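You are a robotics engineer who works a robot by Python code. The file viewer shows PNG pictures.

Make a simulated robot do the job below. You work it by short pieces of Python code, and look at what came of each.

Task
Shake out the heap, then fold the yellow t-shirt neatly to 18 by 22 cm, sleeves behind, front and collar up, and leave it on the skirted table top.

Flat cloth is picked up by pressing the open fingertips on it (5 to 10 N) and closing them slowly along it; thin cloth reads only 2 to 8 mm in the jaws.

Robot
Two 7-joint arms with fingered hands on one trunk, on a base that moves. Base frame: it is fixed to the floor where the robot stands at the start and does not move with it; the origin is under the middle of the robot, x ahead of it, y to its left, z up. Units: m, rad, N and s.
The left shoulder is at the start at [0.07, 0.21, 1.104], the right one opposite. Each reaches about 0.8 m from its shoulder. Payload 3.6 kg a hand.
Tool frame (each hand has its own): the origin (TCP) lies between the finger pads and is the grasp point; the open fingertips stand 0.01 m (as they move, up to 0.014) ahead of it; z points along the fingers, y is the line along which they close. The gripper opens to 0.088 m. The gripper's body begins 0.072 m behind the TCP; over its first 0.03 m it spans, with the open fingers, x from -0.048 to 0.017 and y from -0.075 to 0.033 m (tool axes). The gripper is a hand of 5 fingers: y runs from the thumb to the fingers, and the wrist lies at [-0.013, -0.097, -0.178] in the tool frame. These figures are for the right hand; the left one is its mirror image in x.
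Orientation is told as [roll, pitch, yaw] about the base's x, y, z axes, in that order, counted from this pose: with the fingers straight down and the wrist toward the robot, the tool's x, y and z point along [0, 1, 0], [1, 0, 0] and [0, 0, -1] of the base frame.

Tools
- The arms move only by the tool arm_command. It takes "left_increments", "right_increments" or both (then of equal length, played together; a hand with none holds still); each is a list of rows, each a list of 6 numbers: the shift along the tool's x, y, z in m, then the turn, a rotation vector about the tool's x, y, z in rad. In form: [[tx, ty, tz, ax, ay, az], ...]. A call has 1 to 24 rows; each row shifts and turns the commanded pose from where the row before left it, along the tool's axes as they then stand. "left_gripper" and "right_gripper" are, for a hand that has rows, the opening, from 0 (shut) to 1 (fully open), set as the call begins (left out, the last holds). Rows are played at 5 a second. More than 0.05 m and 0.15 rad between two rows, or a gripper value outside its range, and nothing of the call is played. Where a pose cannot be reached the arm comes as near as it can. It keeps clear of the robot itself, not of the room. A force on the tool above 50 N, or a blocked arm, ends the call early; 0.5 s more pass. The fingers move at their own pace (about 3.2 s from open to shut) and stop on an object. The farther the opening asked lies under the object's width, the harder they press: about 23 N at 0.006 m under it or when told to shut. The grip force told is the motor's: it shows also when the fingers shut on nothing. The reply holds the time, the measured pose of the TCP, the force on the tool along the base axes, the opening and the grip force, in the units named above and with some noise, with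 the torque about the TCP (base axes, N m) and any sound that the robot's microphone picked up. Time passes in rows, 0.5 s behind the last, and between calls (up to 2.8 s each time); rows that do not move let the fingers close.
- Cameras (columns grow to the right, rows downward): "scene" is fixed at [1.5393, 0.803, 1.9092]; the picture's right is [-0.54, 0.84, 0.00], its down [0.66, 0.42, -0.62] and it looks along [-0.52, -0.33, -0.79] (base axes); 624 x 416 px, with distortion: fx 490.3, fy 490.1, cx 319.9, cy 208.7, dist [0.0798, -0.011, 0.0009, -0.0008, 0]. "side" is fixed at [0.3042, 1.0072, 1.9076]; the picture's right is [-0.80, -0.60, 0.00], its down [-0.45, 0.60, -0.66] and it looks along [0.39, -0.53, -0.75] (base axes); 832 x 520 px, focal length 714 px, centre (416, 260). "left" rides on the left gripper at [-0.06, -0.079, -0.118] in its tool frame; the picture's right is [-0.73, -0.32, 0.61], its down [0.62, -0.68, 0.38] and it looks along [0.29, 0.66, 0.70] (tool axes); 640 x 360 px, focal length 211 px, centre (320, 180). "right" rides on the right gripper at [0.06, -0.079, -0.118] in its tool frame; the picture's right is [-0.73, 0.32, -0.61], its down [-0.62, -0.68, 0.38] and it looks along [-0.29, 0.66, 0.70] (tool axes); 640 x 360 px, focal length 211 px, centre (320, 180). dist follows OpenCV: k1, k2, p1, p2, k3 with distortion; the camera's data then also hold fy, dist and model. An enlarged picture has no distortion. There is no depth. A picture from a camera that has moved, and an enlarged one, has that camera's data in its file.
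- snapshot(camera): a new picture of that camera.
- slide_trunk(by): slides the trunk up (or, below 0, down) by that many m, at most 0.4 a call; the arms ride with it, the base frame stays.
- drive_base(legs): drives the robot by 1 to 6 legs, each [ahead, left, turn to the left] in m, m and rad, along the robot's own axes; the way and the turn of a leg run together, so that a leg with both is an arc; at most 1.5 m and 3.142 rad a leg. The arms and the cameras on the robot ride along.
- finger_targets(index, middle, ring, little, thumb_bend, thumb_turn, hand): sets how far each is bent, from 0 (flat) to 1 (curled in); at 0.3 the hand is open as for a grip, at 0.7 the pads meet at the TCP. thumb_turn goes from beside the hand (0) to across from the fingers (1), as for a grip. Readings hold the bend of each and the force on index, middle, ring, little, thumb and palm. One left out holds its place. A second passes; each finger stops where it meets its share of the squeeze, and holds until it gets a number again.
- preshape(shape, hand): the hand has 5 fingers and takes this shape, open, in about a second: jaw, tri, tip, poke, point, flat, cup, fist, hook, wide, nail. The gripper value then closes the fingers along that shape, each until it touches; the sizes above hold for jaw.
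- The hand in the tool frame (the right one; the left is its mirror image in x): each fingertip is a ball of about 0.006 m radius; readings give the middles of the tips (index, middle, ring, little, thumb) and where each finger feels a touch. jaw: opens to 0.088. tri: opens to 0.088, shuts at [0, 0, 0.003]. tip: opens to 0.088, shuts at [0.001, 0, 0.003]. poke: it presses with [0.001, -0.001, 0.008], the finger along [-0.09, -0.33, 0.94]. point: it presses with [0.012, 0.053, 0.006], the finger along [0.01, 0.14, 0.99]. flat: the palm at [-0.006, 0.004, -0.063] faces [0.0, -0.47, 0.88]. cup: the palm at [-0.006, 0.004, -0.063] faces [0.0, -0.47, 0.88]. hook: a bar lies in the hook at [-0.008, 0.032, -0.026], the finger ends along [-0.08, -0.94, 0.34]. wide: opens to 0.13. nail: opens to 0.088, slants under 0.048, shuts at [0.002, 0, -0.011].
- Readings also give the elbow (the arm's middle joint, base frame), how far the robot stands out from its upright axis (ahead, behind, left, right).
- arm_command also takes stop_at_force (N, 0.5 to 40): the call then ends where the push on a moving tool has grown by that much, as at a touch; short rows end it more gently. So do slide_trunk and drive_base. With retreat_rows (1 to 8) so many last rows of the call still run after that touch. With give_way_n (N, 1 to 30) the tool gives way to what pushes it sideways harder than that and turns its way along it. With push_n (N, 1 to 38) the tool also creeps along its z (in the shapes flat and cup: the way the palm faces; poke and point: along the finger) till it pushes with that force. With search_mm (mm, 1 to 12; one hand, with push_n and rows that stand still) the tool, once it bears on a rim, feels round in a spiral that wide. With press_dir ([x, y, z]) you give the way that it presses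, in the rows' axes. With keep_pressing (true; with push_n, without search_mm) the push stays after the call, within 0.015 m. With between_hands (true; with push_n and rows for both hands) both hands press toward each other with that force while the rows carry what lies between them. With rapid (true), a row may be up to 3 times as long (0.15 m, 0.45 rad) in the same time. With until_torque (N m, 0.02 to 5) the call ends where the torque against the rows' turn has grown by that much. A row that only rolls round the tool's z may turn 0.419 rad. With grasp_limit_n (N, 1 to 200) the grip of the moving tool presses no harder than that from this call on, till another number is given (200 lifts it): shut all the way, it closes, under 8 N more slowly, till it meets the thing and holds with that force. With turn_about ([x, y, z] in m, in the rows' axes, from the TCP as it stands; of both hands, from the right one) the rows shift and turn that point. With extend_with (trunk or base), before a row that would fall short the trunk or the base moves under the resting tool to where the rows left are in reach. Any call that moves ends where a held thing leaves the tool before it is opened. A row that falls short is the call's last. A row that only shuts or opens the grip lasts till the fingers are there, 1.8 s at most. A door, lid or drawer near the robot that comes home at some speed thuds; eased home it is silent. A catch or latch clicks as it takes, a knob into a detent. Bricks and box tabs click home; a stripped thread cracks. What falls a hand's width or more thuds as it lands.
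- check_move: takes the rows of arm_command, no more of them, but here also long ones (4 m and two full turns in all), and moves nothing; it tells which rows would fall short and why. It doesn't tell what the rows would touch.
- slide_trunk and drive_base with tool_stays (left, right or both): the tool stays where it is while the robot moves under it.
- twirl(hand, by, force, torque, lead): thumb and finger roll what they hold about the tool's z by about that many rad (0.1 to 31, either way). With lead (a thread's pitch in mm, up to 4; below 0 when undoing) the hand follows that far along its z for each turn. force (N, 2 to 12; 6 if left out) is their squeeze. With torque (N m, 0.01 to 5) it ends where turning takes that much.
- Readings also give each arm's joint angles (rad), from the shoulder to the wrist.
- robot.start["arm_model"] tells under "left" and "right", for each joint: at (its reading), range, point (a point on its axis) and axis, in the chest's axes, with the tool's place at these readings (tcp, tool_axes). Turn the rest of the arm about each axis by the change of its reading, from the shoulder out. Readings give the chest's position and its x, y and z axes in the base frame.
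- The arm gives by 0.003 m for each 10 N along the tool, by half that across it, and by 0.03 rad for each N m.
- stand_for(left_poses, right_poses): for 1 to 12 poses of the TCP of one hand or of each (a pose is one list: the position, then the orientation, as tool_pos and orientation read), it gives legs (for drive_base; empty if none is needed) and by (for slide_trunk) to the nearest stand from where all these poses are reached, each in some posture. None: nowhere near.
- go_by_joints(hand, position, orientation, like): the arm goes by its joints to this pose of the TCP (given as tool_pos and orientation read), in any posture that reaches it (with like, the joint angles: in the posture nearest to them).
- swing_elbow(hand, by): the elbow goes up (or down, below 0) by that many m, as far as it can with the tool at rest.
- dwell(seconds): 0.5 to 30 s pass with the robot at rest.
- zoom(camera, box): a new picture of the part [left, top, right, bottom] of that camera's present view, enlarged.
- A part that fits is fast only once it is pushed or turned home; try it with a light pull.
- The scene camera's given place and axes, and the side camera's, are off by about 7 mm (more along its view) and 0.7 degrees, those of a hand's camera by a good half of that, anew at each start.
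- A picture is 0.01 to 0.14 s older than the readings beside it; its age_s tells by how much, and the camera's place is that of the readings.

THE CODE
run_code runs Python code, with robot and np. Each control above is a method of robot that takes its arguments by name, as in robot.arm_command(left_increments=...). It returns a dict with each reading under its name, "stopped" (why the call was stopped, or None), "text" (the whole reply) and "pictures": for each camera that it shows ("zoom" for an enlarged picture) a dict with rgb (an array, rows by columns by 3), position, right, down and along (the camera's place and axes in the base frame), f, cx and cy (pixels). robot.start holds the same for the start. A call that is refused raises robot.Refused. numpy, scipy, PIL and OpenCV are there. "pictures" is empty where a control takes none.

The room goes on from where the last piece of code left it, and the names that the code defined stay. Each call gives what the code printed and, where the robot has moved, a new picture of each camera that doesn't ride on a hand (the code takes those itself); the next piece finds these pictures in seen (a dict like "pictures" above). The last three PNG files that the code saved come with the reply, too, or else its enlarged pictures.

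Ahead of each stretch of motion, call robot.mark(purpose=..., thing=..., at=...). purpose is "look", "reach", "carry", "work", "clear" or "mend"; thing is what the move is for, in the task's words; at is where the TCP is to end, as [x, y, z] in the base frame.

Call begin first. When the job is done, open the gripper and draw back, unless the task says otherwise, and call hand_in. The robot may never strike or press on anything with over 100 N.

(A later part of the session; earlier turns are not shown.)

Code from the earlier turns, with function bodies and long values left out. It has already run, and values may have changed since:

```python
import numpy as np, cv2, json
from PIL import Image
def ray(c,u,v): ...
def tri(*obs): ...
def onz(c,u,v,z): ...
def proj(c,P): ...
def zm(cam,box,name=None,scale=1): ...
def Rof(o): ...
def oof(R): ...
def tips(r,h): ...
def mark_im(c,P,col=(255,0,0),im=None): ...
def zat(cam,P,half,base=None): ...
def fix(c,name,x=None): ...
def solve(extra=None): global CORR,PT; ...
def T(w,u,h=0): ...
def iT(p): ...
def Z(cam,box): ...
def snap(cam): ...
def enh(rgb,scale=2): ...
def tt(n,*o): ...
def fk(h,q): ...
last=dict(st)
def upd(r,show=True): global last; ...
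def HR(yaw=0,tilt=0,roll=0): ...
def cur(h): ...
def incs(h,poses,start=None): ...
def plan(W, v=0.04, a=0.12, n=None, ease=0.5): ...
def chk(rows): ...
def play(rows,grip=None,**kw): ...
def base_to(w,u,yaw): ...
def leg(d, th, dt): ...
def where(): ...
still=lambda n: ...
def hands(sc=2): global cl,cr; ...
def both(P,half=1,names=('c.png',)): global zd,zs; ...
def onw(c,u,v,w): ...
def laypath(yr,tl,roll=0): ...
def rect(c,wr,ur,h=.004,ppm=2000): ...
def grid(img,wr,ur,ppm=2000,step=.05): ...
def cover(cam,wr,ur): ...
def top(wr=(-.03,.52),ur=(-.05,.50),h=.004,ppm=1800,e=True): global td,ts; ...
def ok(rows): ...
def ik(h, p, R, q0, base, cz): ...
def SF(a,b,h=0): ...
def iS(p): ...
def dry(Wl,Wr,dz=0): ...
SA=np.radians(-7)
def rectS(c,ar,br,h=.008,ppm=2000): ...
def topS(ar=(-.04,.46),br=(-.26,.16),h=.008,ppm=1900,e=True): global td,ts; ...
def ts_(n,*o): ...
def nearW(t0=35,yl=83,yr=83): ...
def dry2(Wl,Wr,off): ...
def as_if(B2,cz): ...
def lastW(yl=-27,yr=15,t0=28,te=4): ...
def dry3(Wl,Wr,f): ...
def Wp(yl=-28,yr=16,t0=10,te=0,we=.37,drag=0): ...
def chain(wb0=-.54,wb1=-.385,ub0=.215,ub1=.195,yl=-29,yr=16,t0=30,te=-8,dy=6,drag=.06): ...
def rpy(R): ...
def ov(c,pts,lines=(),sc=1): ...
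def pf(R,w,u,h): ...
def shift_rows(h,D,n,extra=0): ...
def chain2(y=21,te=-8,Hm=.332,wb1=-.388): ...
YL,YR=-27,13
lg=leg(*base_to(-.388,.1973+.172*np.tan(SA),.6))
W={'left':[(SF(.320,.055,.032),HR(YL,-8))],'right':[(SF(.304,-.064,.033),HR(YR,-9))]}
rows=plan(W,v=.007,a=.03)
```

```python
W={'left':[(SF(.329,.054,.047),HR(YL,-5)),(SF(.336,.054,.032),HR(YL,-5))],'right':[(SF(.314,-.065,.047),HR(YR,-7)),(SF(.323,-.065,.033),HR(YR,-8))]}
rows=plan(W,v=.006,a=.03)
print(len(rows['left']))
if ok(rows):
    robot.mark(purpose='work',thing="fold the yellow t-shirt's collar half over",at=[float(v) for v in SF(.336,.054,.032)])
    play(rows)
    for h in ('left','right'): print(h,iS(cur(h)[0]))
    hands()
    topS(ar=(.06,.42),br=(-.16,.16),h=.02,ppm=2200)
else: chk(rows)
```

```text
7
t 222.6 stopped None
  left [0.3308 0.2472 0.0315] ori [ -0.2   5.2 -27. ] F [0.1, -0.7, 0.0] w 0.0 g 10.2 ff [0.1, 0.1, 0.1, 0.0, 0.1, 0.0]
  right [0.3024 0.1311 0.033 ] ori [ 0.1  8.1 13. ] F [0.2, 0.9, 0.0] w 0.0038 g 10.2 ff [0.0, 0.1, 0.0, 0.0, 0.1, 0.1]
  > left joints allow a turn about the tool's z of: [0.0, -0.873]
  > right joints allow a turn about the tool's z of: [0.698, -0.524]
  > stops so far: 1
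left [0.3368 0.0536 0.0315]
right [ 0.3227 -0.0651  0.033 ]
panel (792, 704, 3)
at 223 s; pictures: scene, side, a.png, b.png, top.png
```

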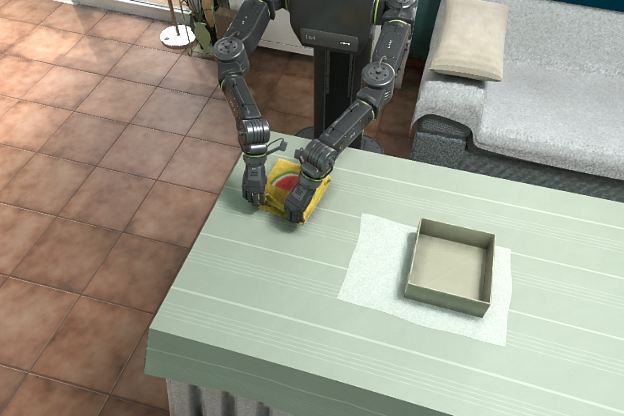

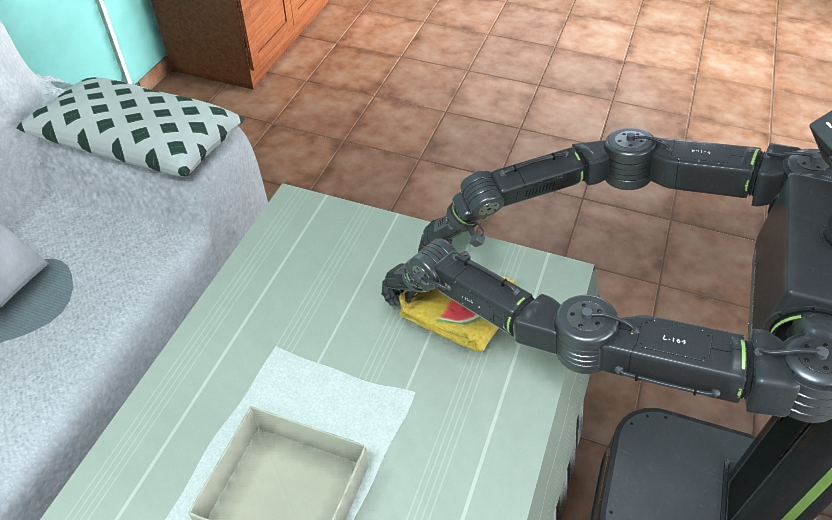

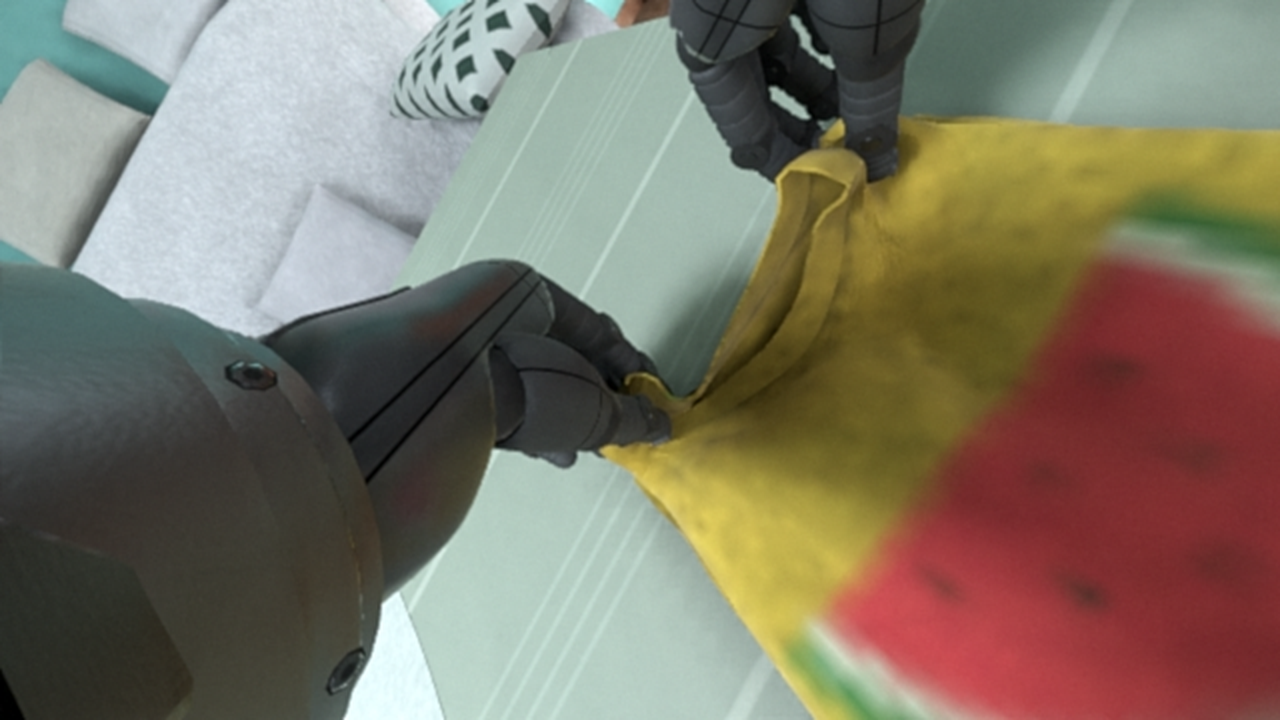

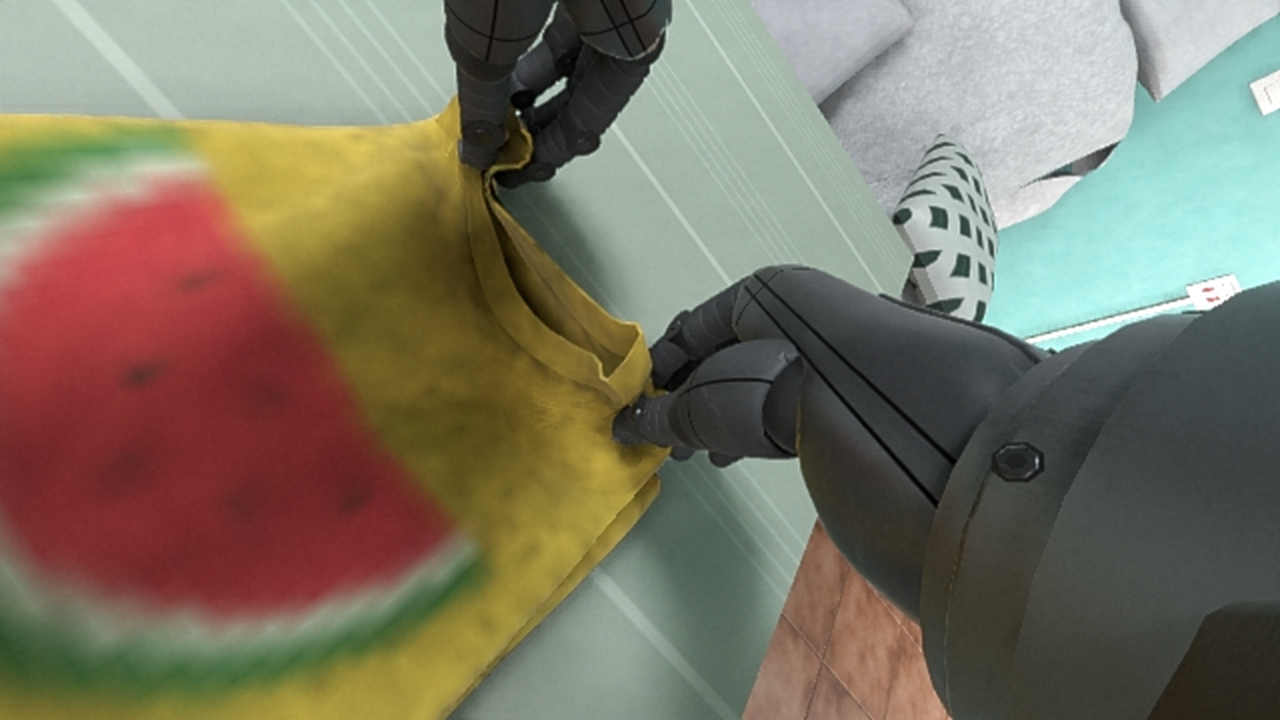

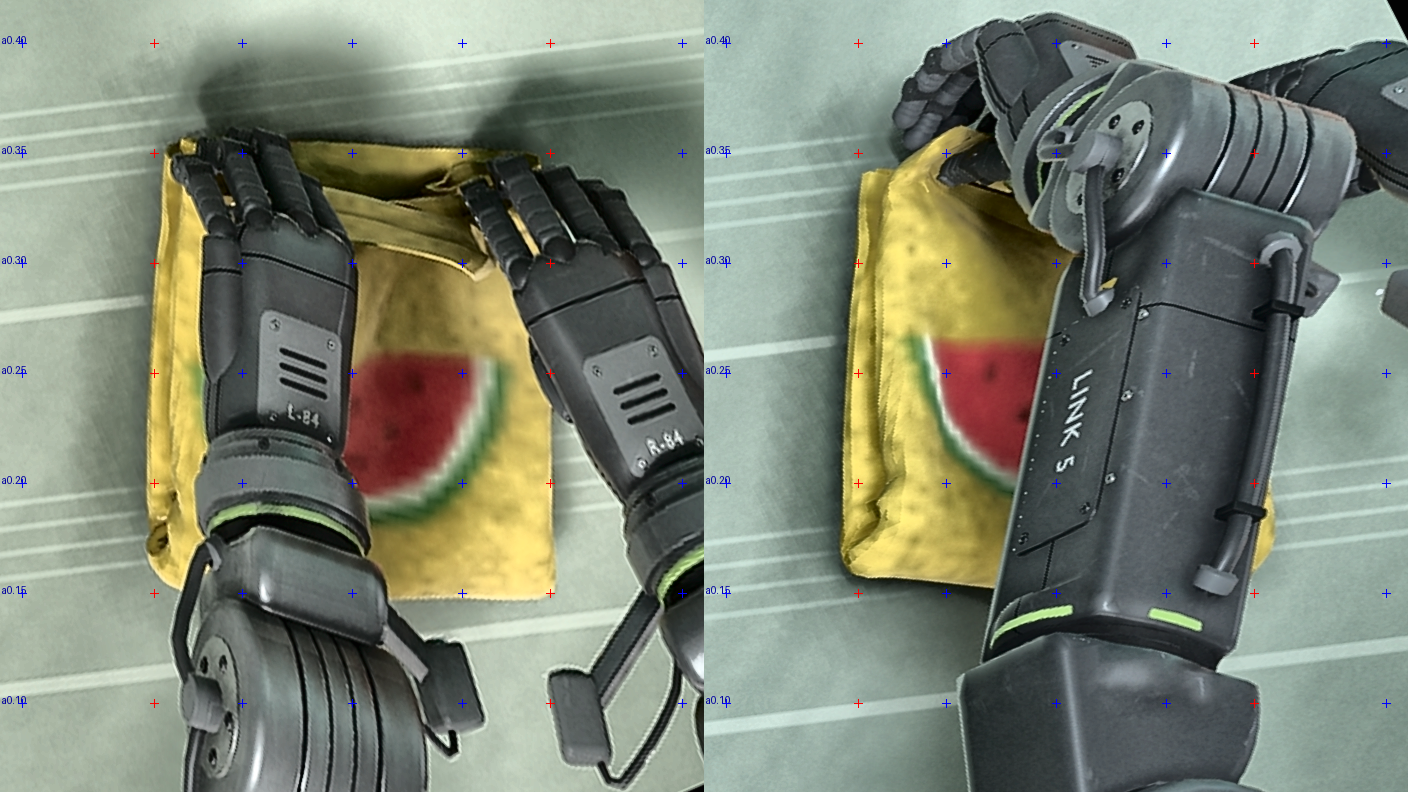

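```python
W={'left':[(SF(.346,.054,.042),HR(YL,-1))],'right':[(SF(.335,-.065,.043),HR(YR,-5))]}
rows=plan(W,n=6,v=.006,a=.03,ease=.2)
rows={h:still(2)+r+still(1) for h,r in rows.items()}
if ok(rows):
    robot.mark(purpose='clear',thing="the yellow t-shirt",at=[float(v) for v in SF(.346,.054,.042)])
    play(rows,grip={'left':.55,'right':.55})
    for h in ('left','right'): print(h,np.array([iS(p) for p in tips(last,h)]).round(4))
    hands()
    both(SF(.30,0,.03),half=.6)
else: chk(rows)
```

```text
t 225.6 stopped None
  left [0.3398 0.2468 0.0426] ori [  0.    1.  -27.1] F [0.5, -0.2, -0.2] w 0.0482 g 0.1 ff [0.1, 0.1, 0.0, 0.0, 0.1, 0.0]
  right [0.3141 0.1301 0.0427] ori [ 0.  5. 13.] F [0.4, 0.1, -0.3] w 0.0483 g 0.1 ff [0.0, 0.0, 0.1, 0.0, 0.1, 0.1]
  > left joints allow a turn about the tool's z of: [0.0, -0.873]
  > right joints allow a turn about the tool's z of: [0.698, -0.524]
  > stops so far: 1
left [[0.3736 0.0391 0.0387]
 [0.3781 0.053  0.0398]
 [0.3824 0.0657 0.0416]
 [0.388  0.0767 0.0519]
 [0.3166 0.0651 0.0393]]
right [[ 0.3604 -0.0493  0.0367]
 [ 0.3651 -0.0624  0.0371]
 [ 0.3703 -0.0759  0.0403]
 [ 0.378  -0.0866  0.0495]
 [ 0.3056 -0.0751  0.0422]]
side picture starts at column 624
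at 227 s; pictures: scene, side, a.png, b.png, c.png
```

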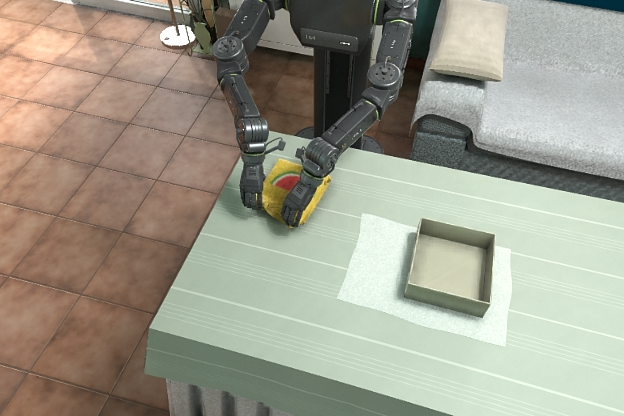

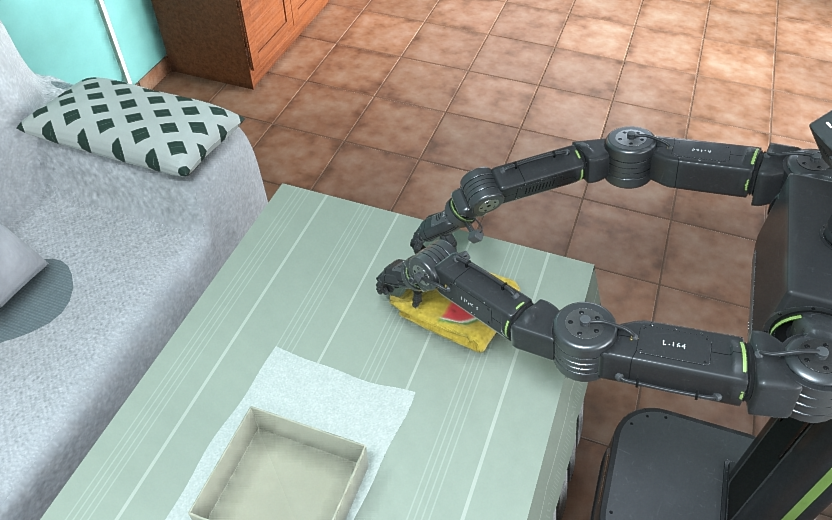

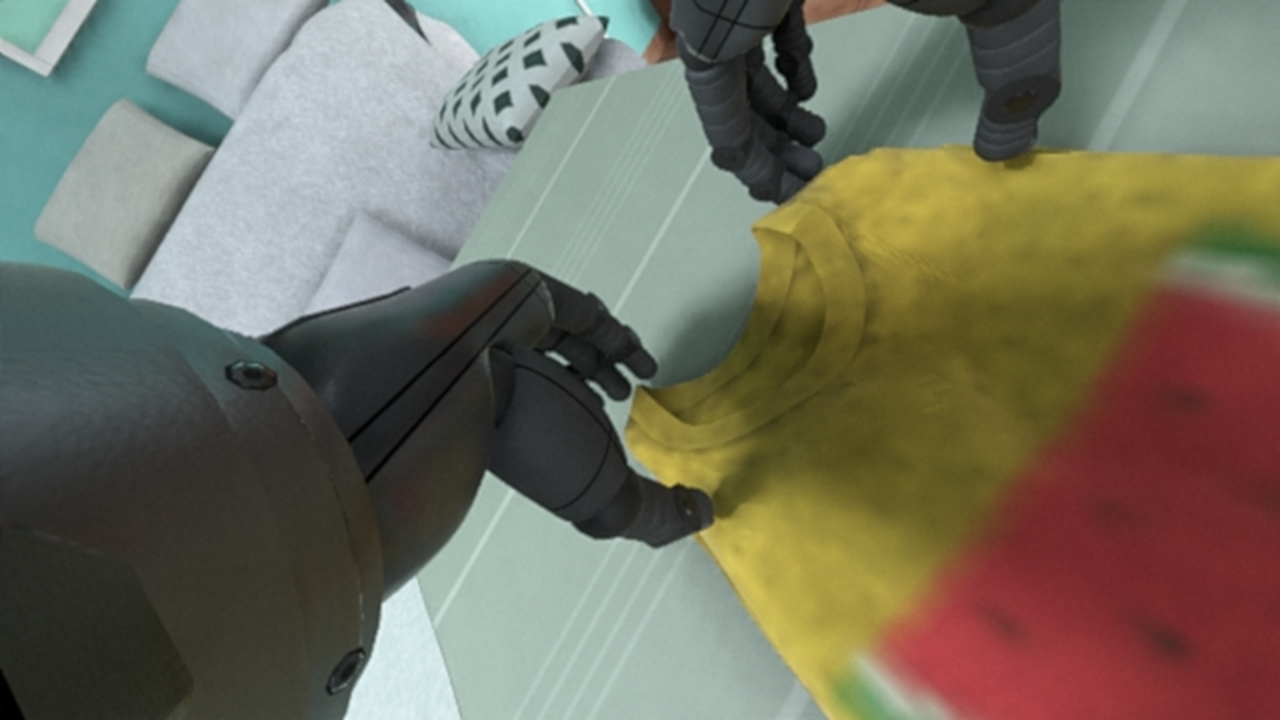

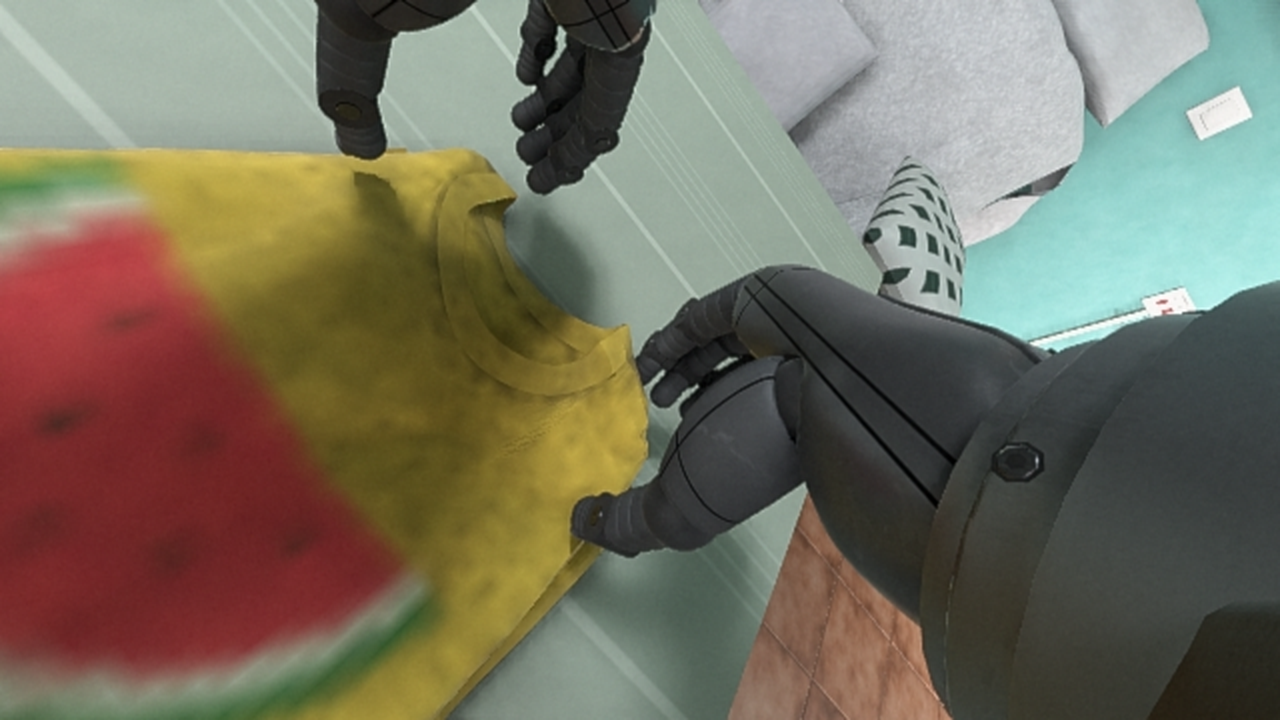

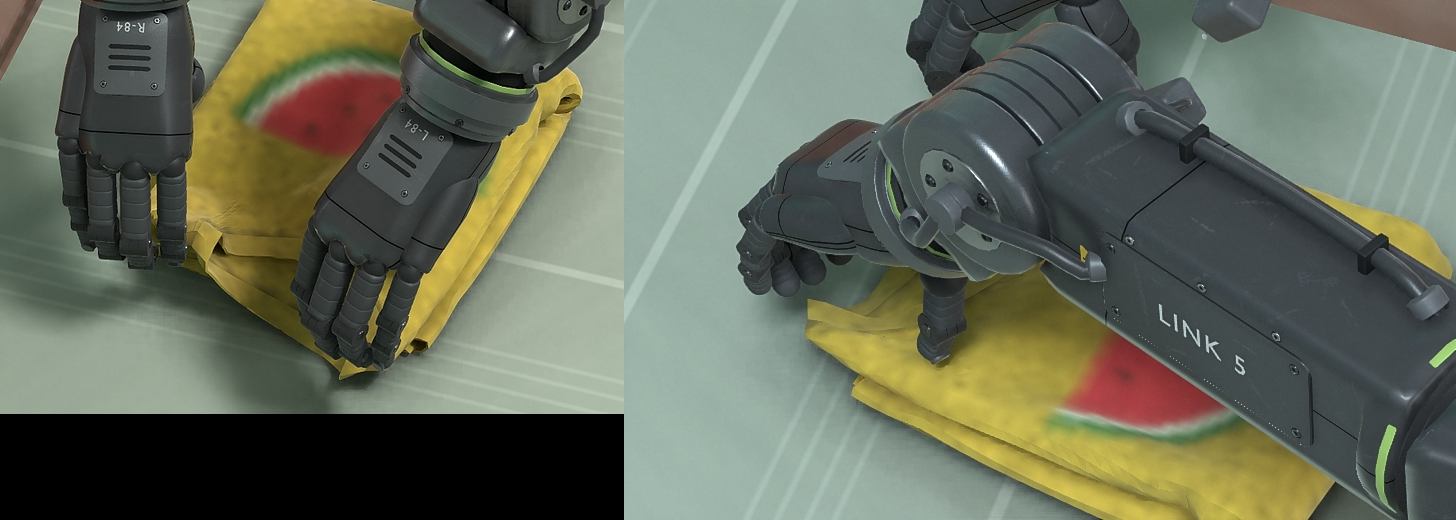

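```python
W={'left':[(SF(.348,.058,.058),HR(YL,3)),(SF(.335,.08,.11),HR(-22,6)),(T(.07,.42,.18),HR(-8,8))],
   'right':[(SF(.357,-.072,.047),HR(YR,0)),(SF(.345,-.10,.11),HR(10,5)),(T(.07,-.03,.18),HR(8,8))]}
r1=plan({h:w[:2] for h,w in W.items()},v=.012,a=.06,ease=.3)
print(len(r1['left']))
rows=plan(W,v=.028,a=.1,ease=.9);print(len(rows['left']),ok(rows))
if ok(rows):
    robot.mark(purpose='clear',thing="the yellow t-shirt",at=[float(v) for v in T(.07,.42,.18)])
    play(rows,grip={'left':.8,'right':.8})
    both(SF(.26,0,.02),half=.7)
    topS(ar=(.10,.42),br=(-.14,.14),h=.022,ppm=2500)
else: chk(rows)
```

```text
10
17 True
t 231.3 stopped None
  left [0.0686 0.4195 0.1802] ori [-0.2 -7.8 -8.1] F [0.6, -0.3, 0.3] w 0.0707 g 0.0 ff [0.0, 0.0, 0.1, 0.0, 0.0, 0.1]
  right [ 0.0687 -0.0292  0.1807] ori [-0.2 -8.   7.7] F [0.6, 0.3, -0.2] w 0.0714 g 0.0 ff [0.0, 0.0, 0.0, 0.0, 0.0, 0.0]
  > left joints allow a turn about the tool's z of: [2.269, -0.349]
  > right joints allow a turn about the tool's z of: [0.175, -2.443]
  > stops so far: 1
side picture starts at column 624
panel (800, 700, 3)
at 231 s; pictures: scene, side, c.png, top.png
```

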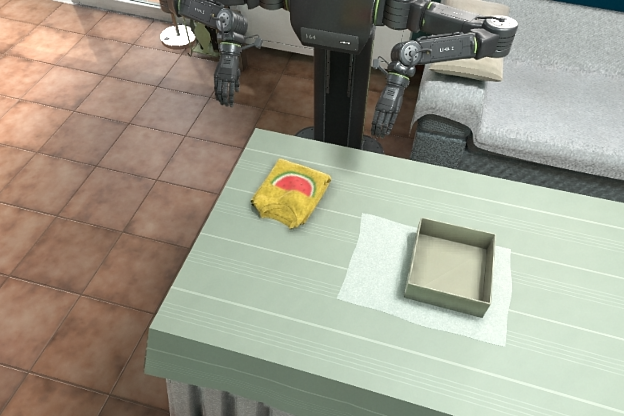

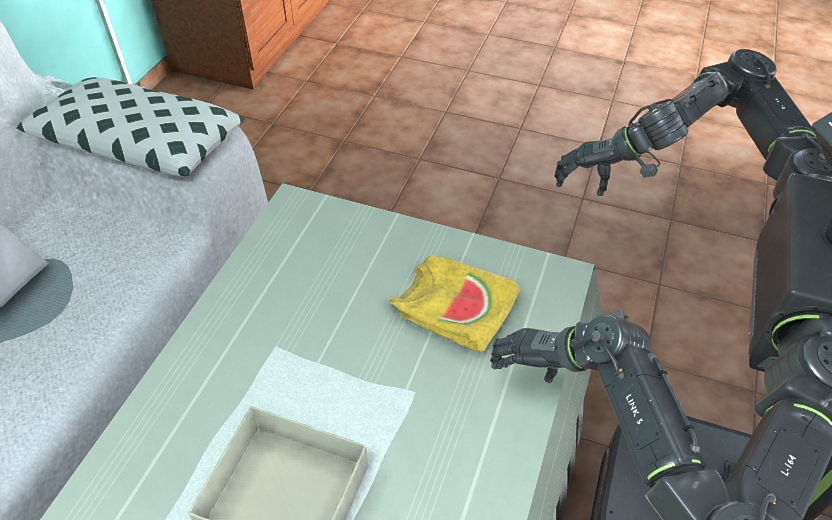

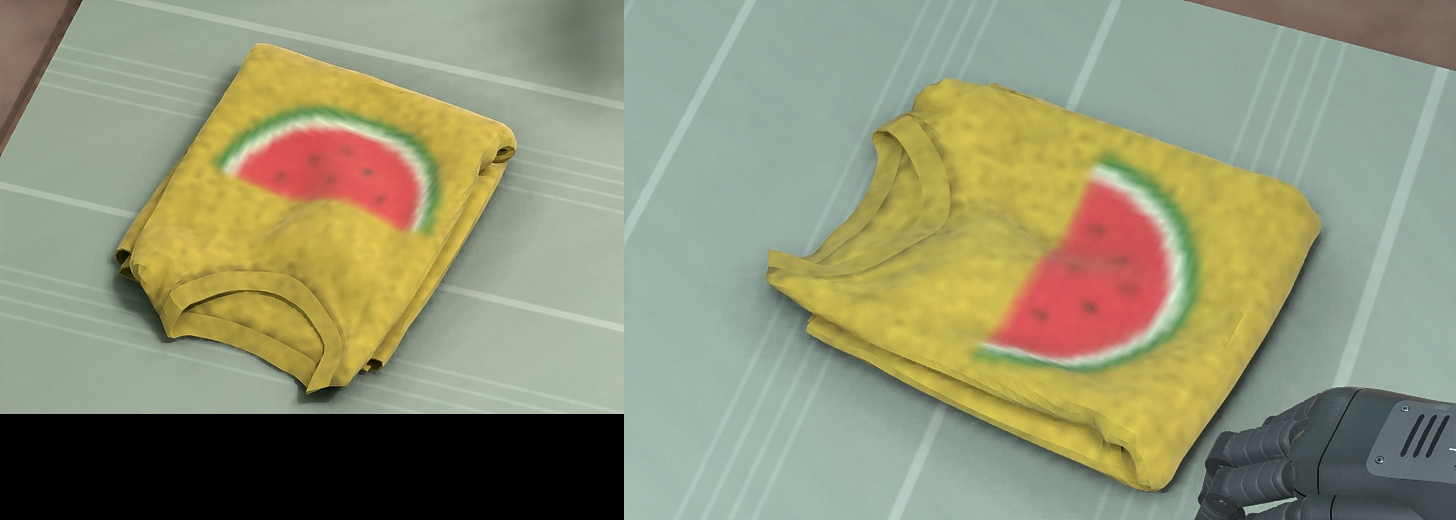

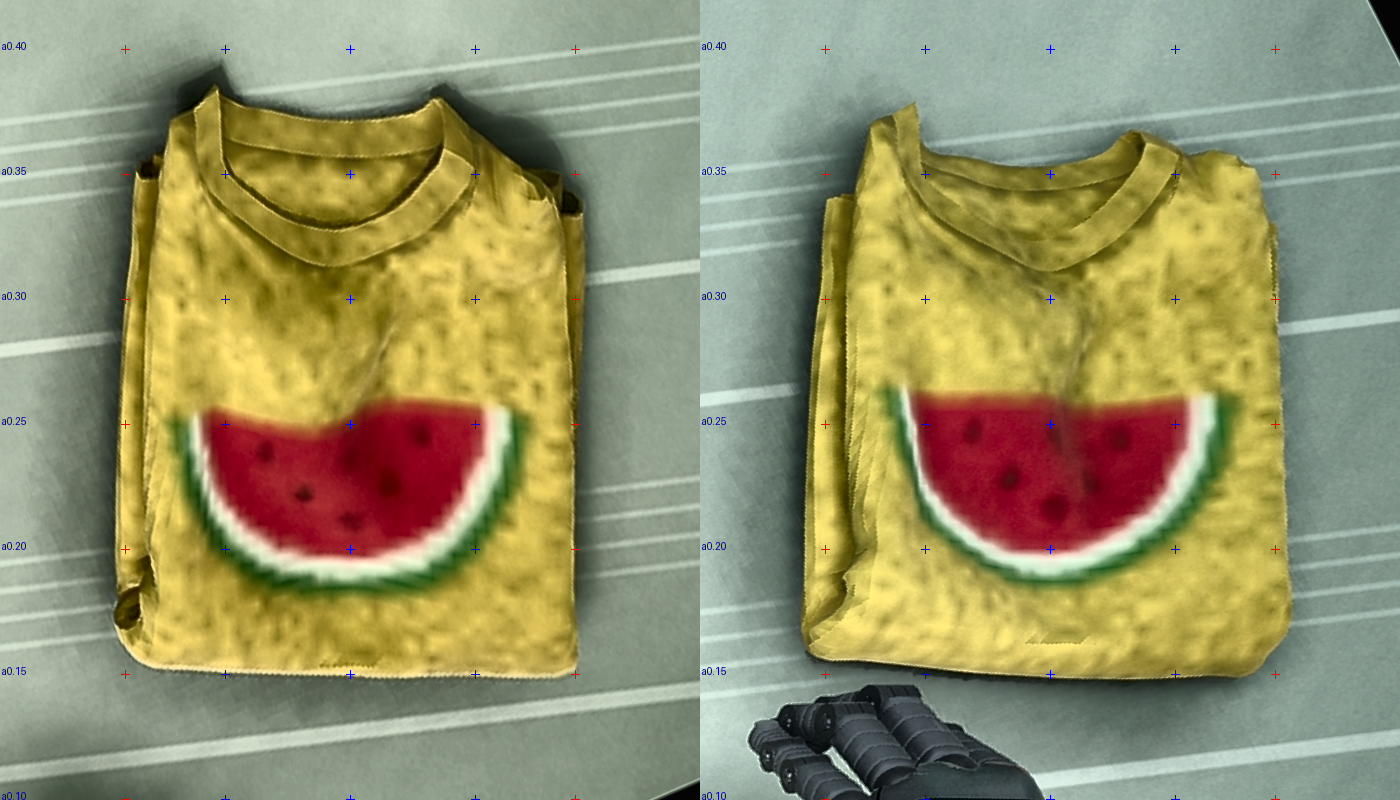

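```python
def rp(x,y,panel):
    return SF(.42-y/2500,.14-(x-700*panel)/2500,.022)
def t2(n,s,d):
    a=proj(ts,rp(*s,0))[0];b=proj(td,rp(*d,1))[0]
    p,e=tri((ts,*a),(td,*b));print(n,iS(p),e)
t2('neck L',(217,87),(914,103));t2('neck R',(438,98),(1133,131));t2('front neck',(335,266),(1050,270))
t2('print L',(197,412),(903,386));t2('print R',(487,405),(1190,394));t2('print bottom',(350,595),(1050,586))
t2('seed1',(265,453),(973,432));t2('seed2',(304,494),(1009,479));t2('seed3',(421,435),(1120,439));t2('seed4',(350,521),(1055,507));t2('seed5',(389,484),(1090,482))
t2('hem corner L',(135,177),(828,199))
cl=snap('left');cr=snap('right')
def around(cam,c,P,m=25):
    uv=proj(c,P);lo=np.maximum(uv.min(0)-m,0);hi=np.minimum(uv.max(0)+m,[640,360]);return Z(cam,[*lo,*hi])
P=[SF(a,b,.02) for a in (.15,.38) for b in (-.095,.095)]
zl=around('left',cl,P,10);zr=around('right',cr,P,10)
Image.fromarray(zl['rgb']).resize((1280,720),Image.LANCZOS).save('a.png');Image.fromarray(zr['rgb']).resize((1280,720),Image.LANCZOS).save('b.png')
```

```text
neck L [0.3812 0.0508 0.0162] [0.0004, 0.0004]
neck R [ 0.3725 -0.0411  0.01  ] [0.0011, 0.0011]
front neck [0.3122 0.0036 0.0225] [0.0027, 0.0027]
print L [0.2626 0.0649 0.0316] [0.0004, 0.0004]
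print R [ 0.2612 -0.0529  0.0262] [0.0001, 0.0001]
print bottom [0.1848 0.0017 0.0251] [0.0005, 0.0005]
seed1 [0.2449 0.0368 0.0302] [0.0002, 0.0002]
seed2 [0.2269 0.0206 0.0278] [0.0, 0.0]
seed3 [ 0.2449 -0.029   0.0206] [0.0001, 0.0001]
seed4 [0.2158 0.0021 0.0275] [0.0001, 0.0001]
seed5 [ 0.227  -0.0153  0.0229] [0.0001, 0.0001]
hem corner L [0.3436 0.0834 0.0136] [0.0001, 0.0001]
at 231 s; pictures: a.png, b.png
```

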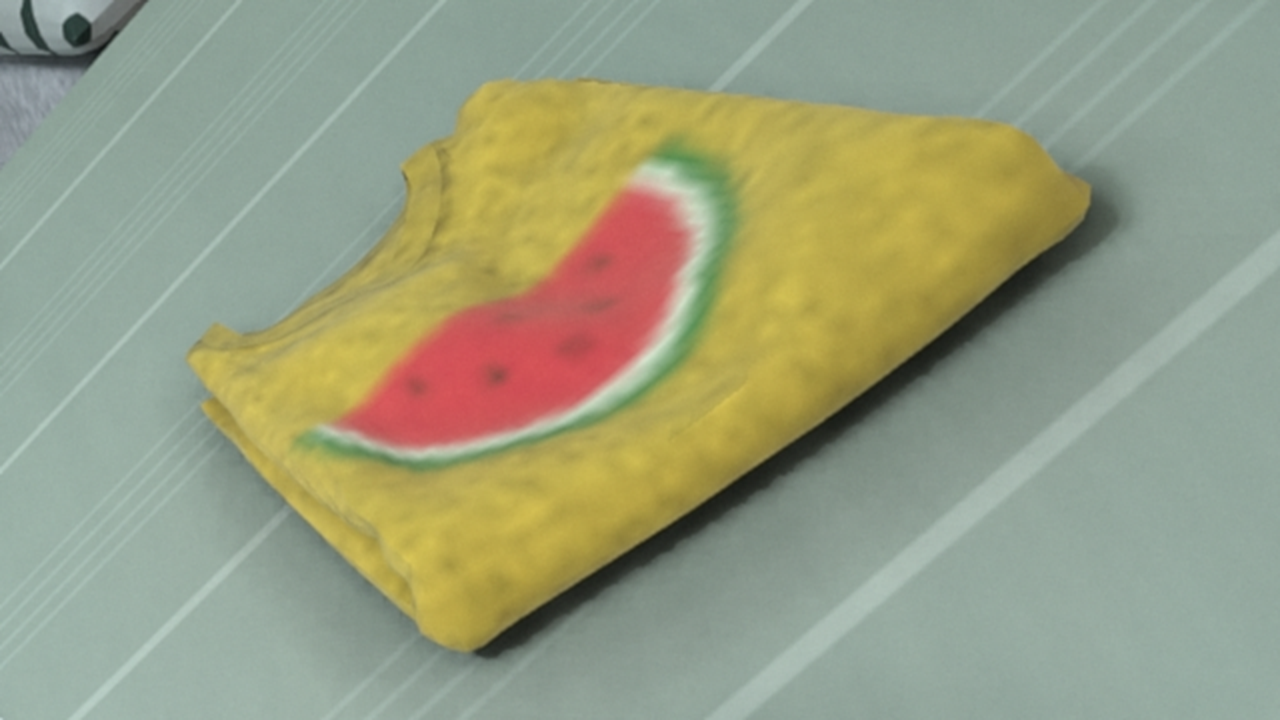

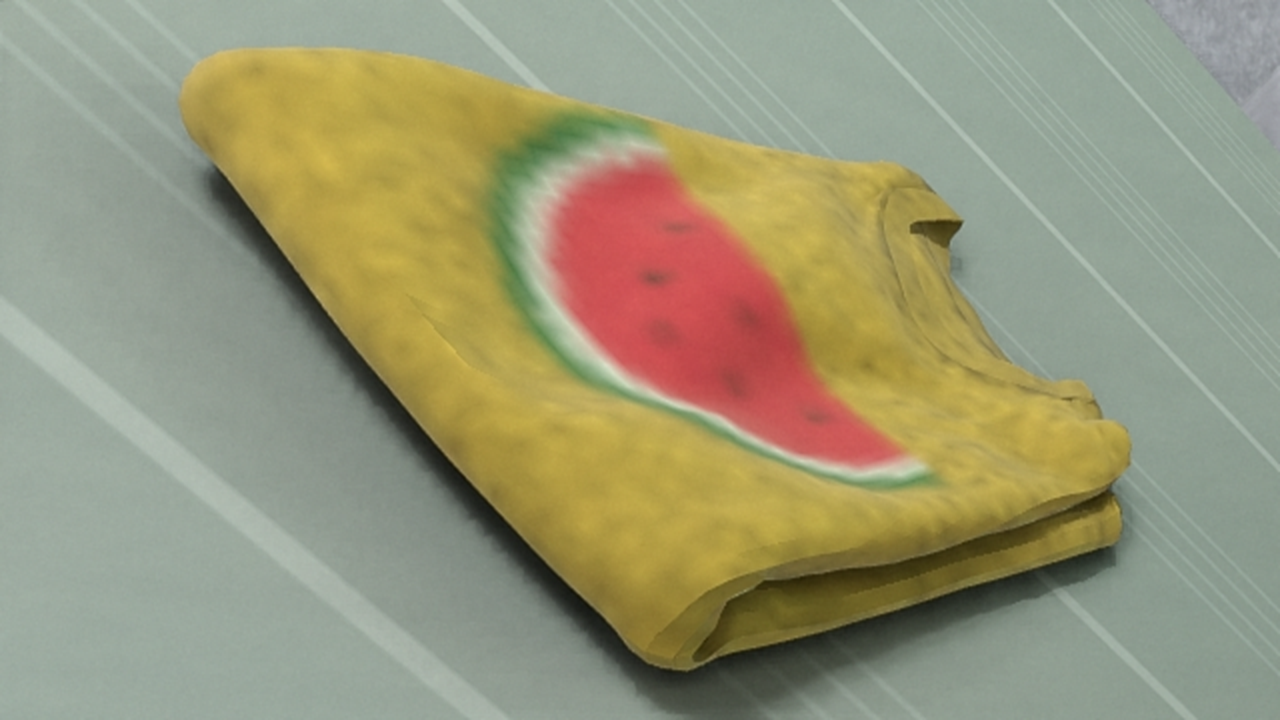

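```python
import cv2
for c,n in ((ts,'scene'),(td,'side')):
    im=rectS(c,(.10,.42),(-.14,.14),.02,2500).astype(int)
    m=((im[...,0]-im[...,2]>45)|((im[...,1]-im[...,2]>35)&(im[...,1]-im[...,0]>20))).astype(np.uint8)
    m=cv2.morphologyEx(m,cv2.MORPH_CLOSE,np.ones((15,15),np.uint8))
    cs,_=cv2.findContours(m,cv2.RETR_EXTERNAL,cv2.CHAIN_APPROX_NONE);k=max(cs,key=cv2.contourArea)
    (cx,cy),(w_,h_),an=cv2.minAreaRect(k);print(n,round(w_/2500,3),round(h_/2500,3),'fill',round(cv2.contourArea(k)/(w_*h_),3))
a0=robot.start['pictures']['scene']['rgb'];a1=snap('scene')['rgb'];b0=robot.start['pictures']['side']['rgb'];b1=snap('side')['rgb']
Image.fromarray(np.hstack([a0,a1])).save('a.png');Image.fromarray(np.hstack([b0,b1])).save('b.png')
```

```text
scene 0.186 0.236 fill 0.907
side 0.197 0.227 fill 0.868
at 231 s; pictures: a.png, b.png
```

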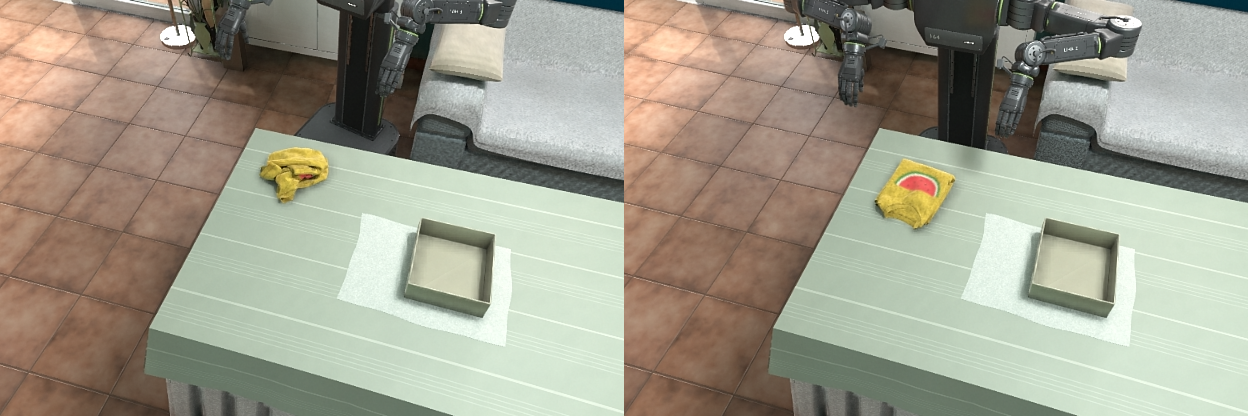

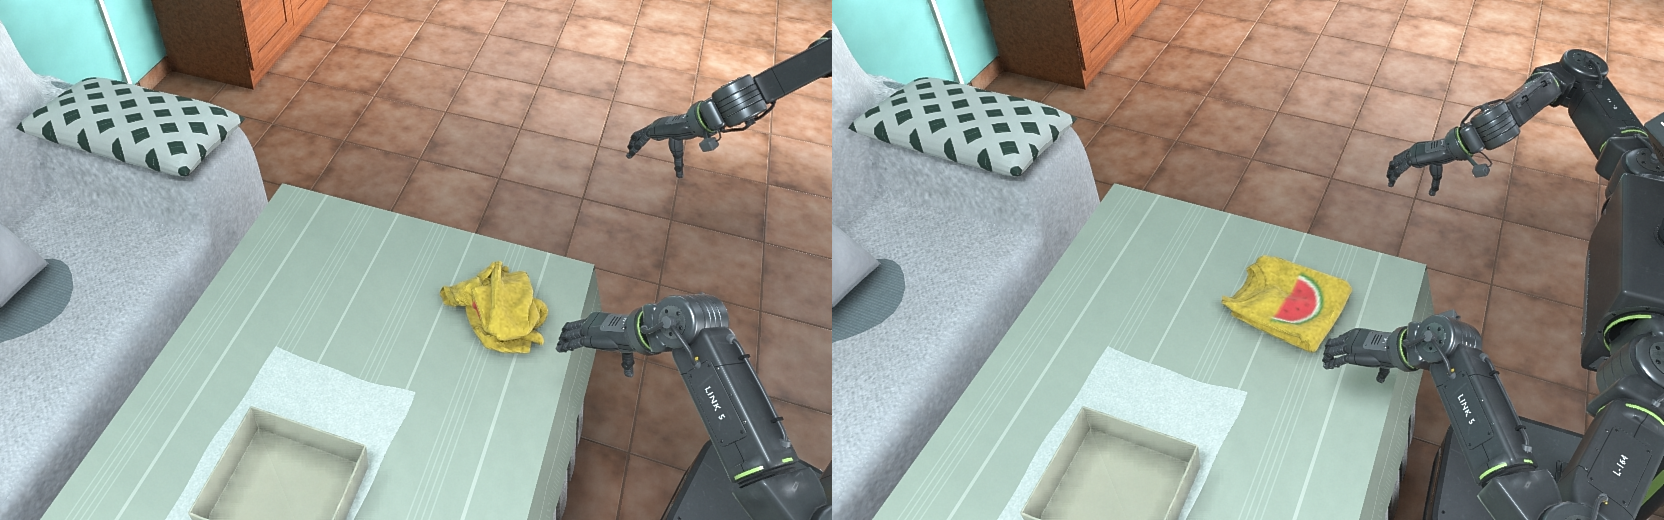

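Request:
hand_in()

```text
Handed in.
```

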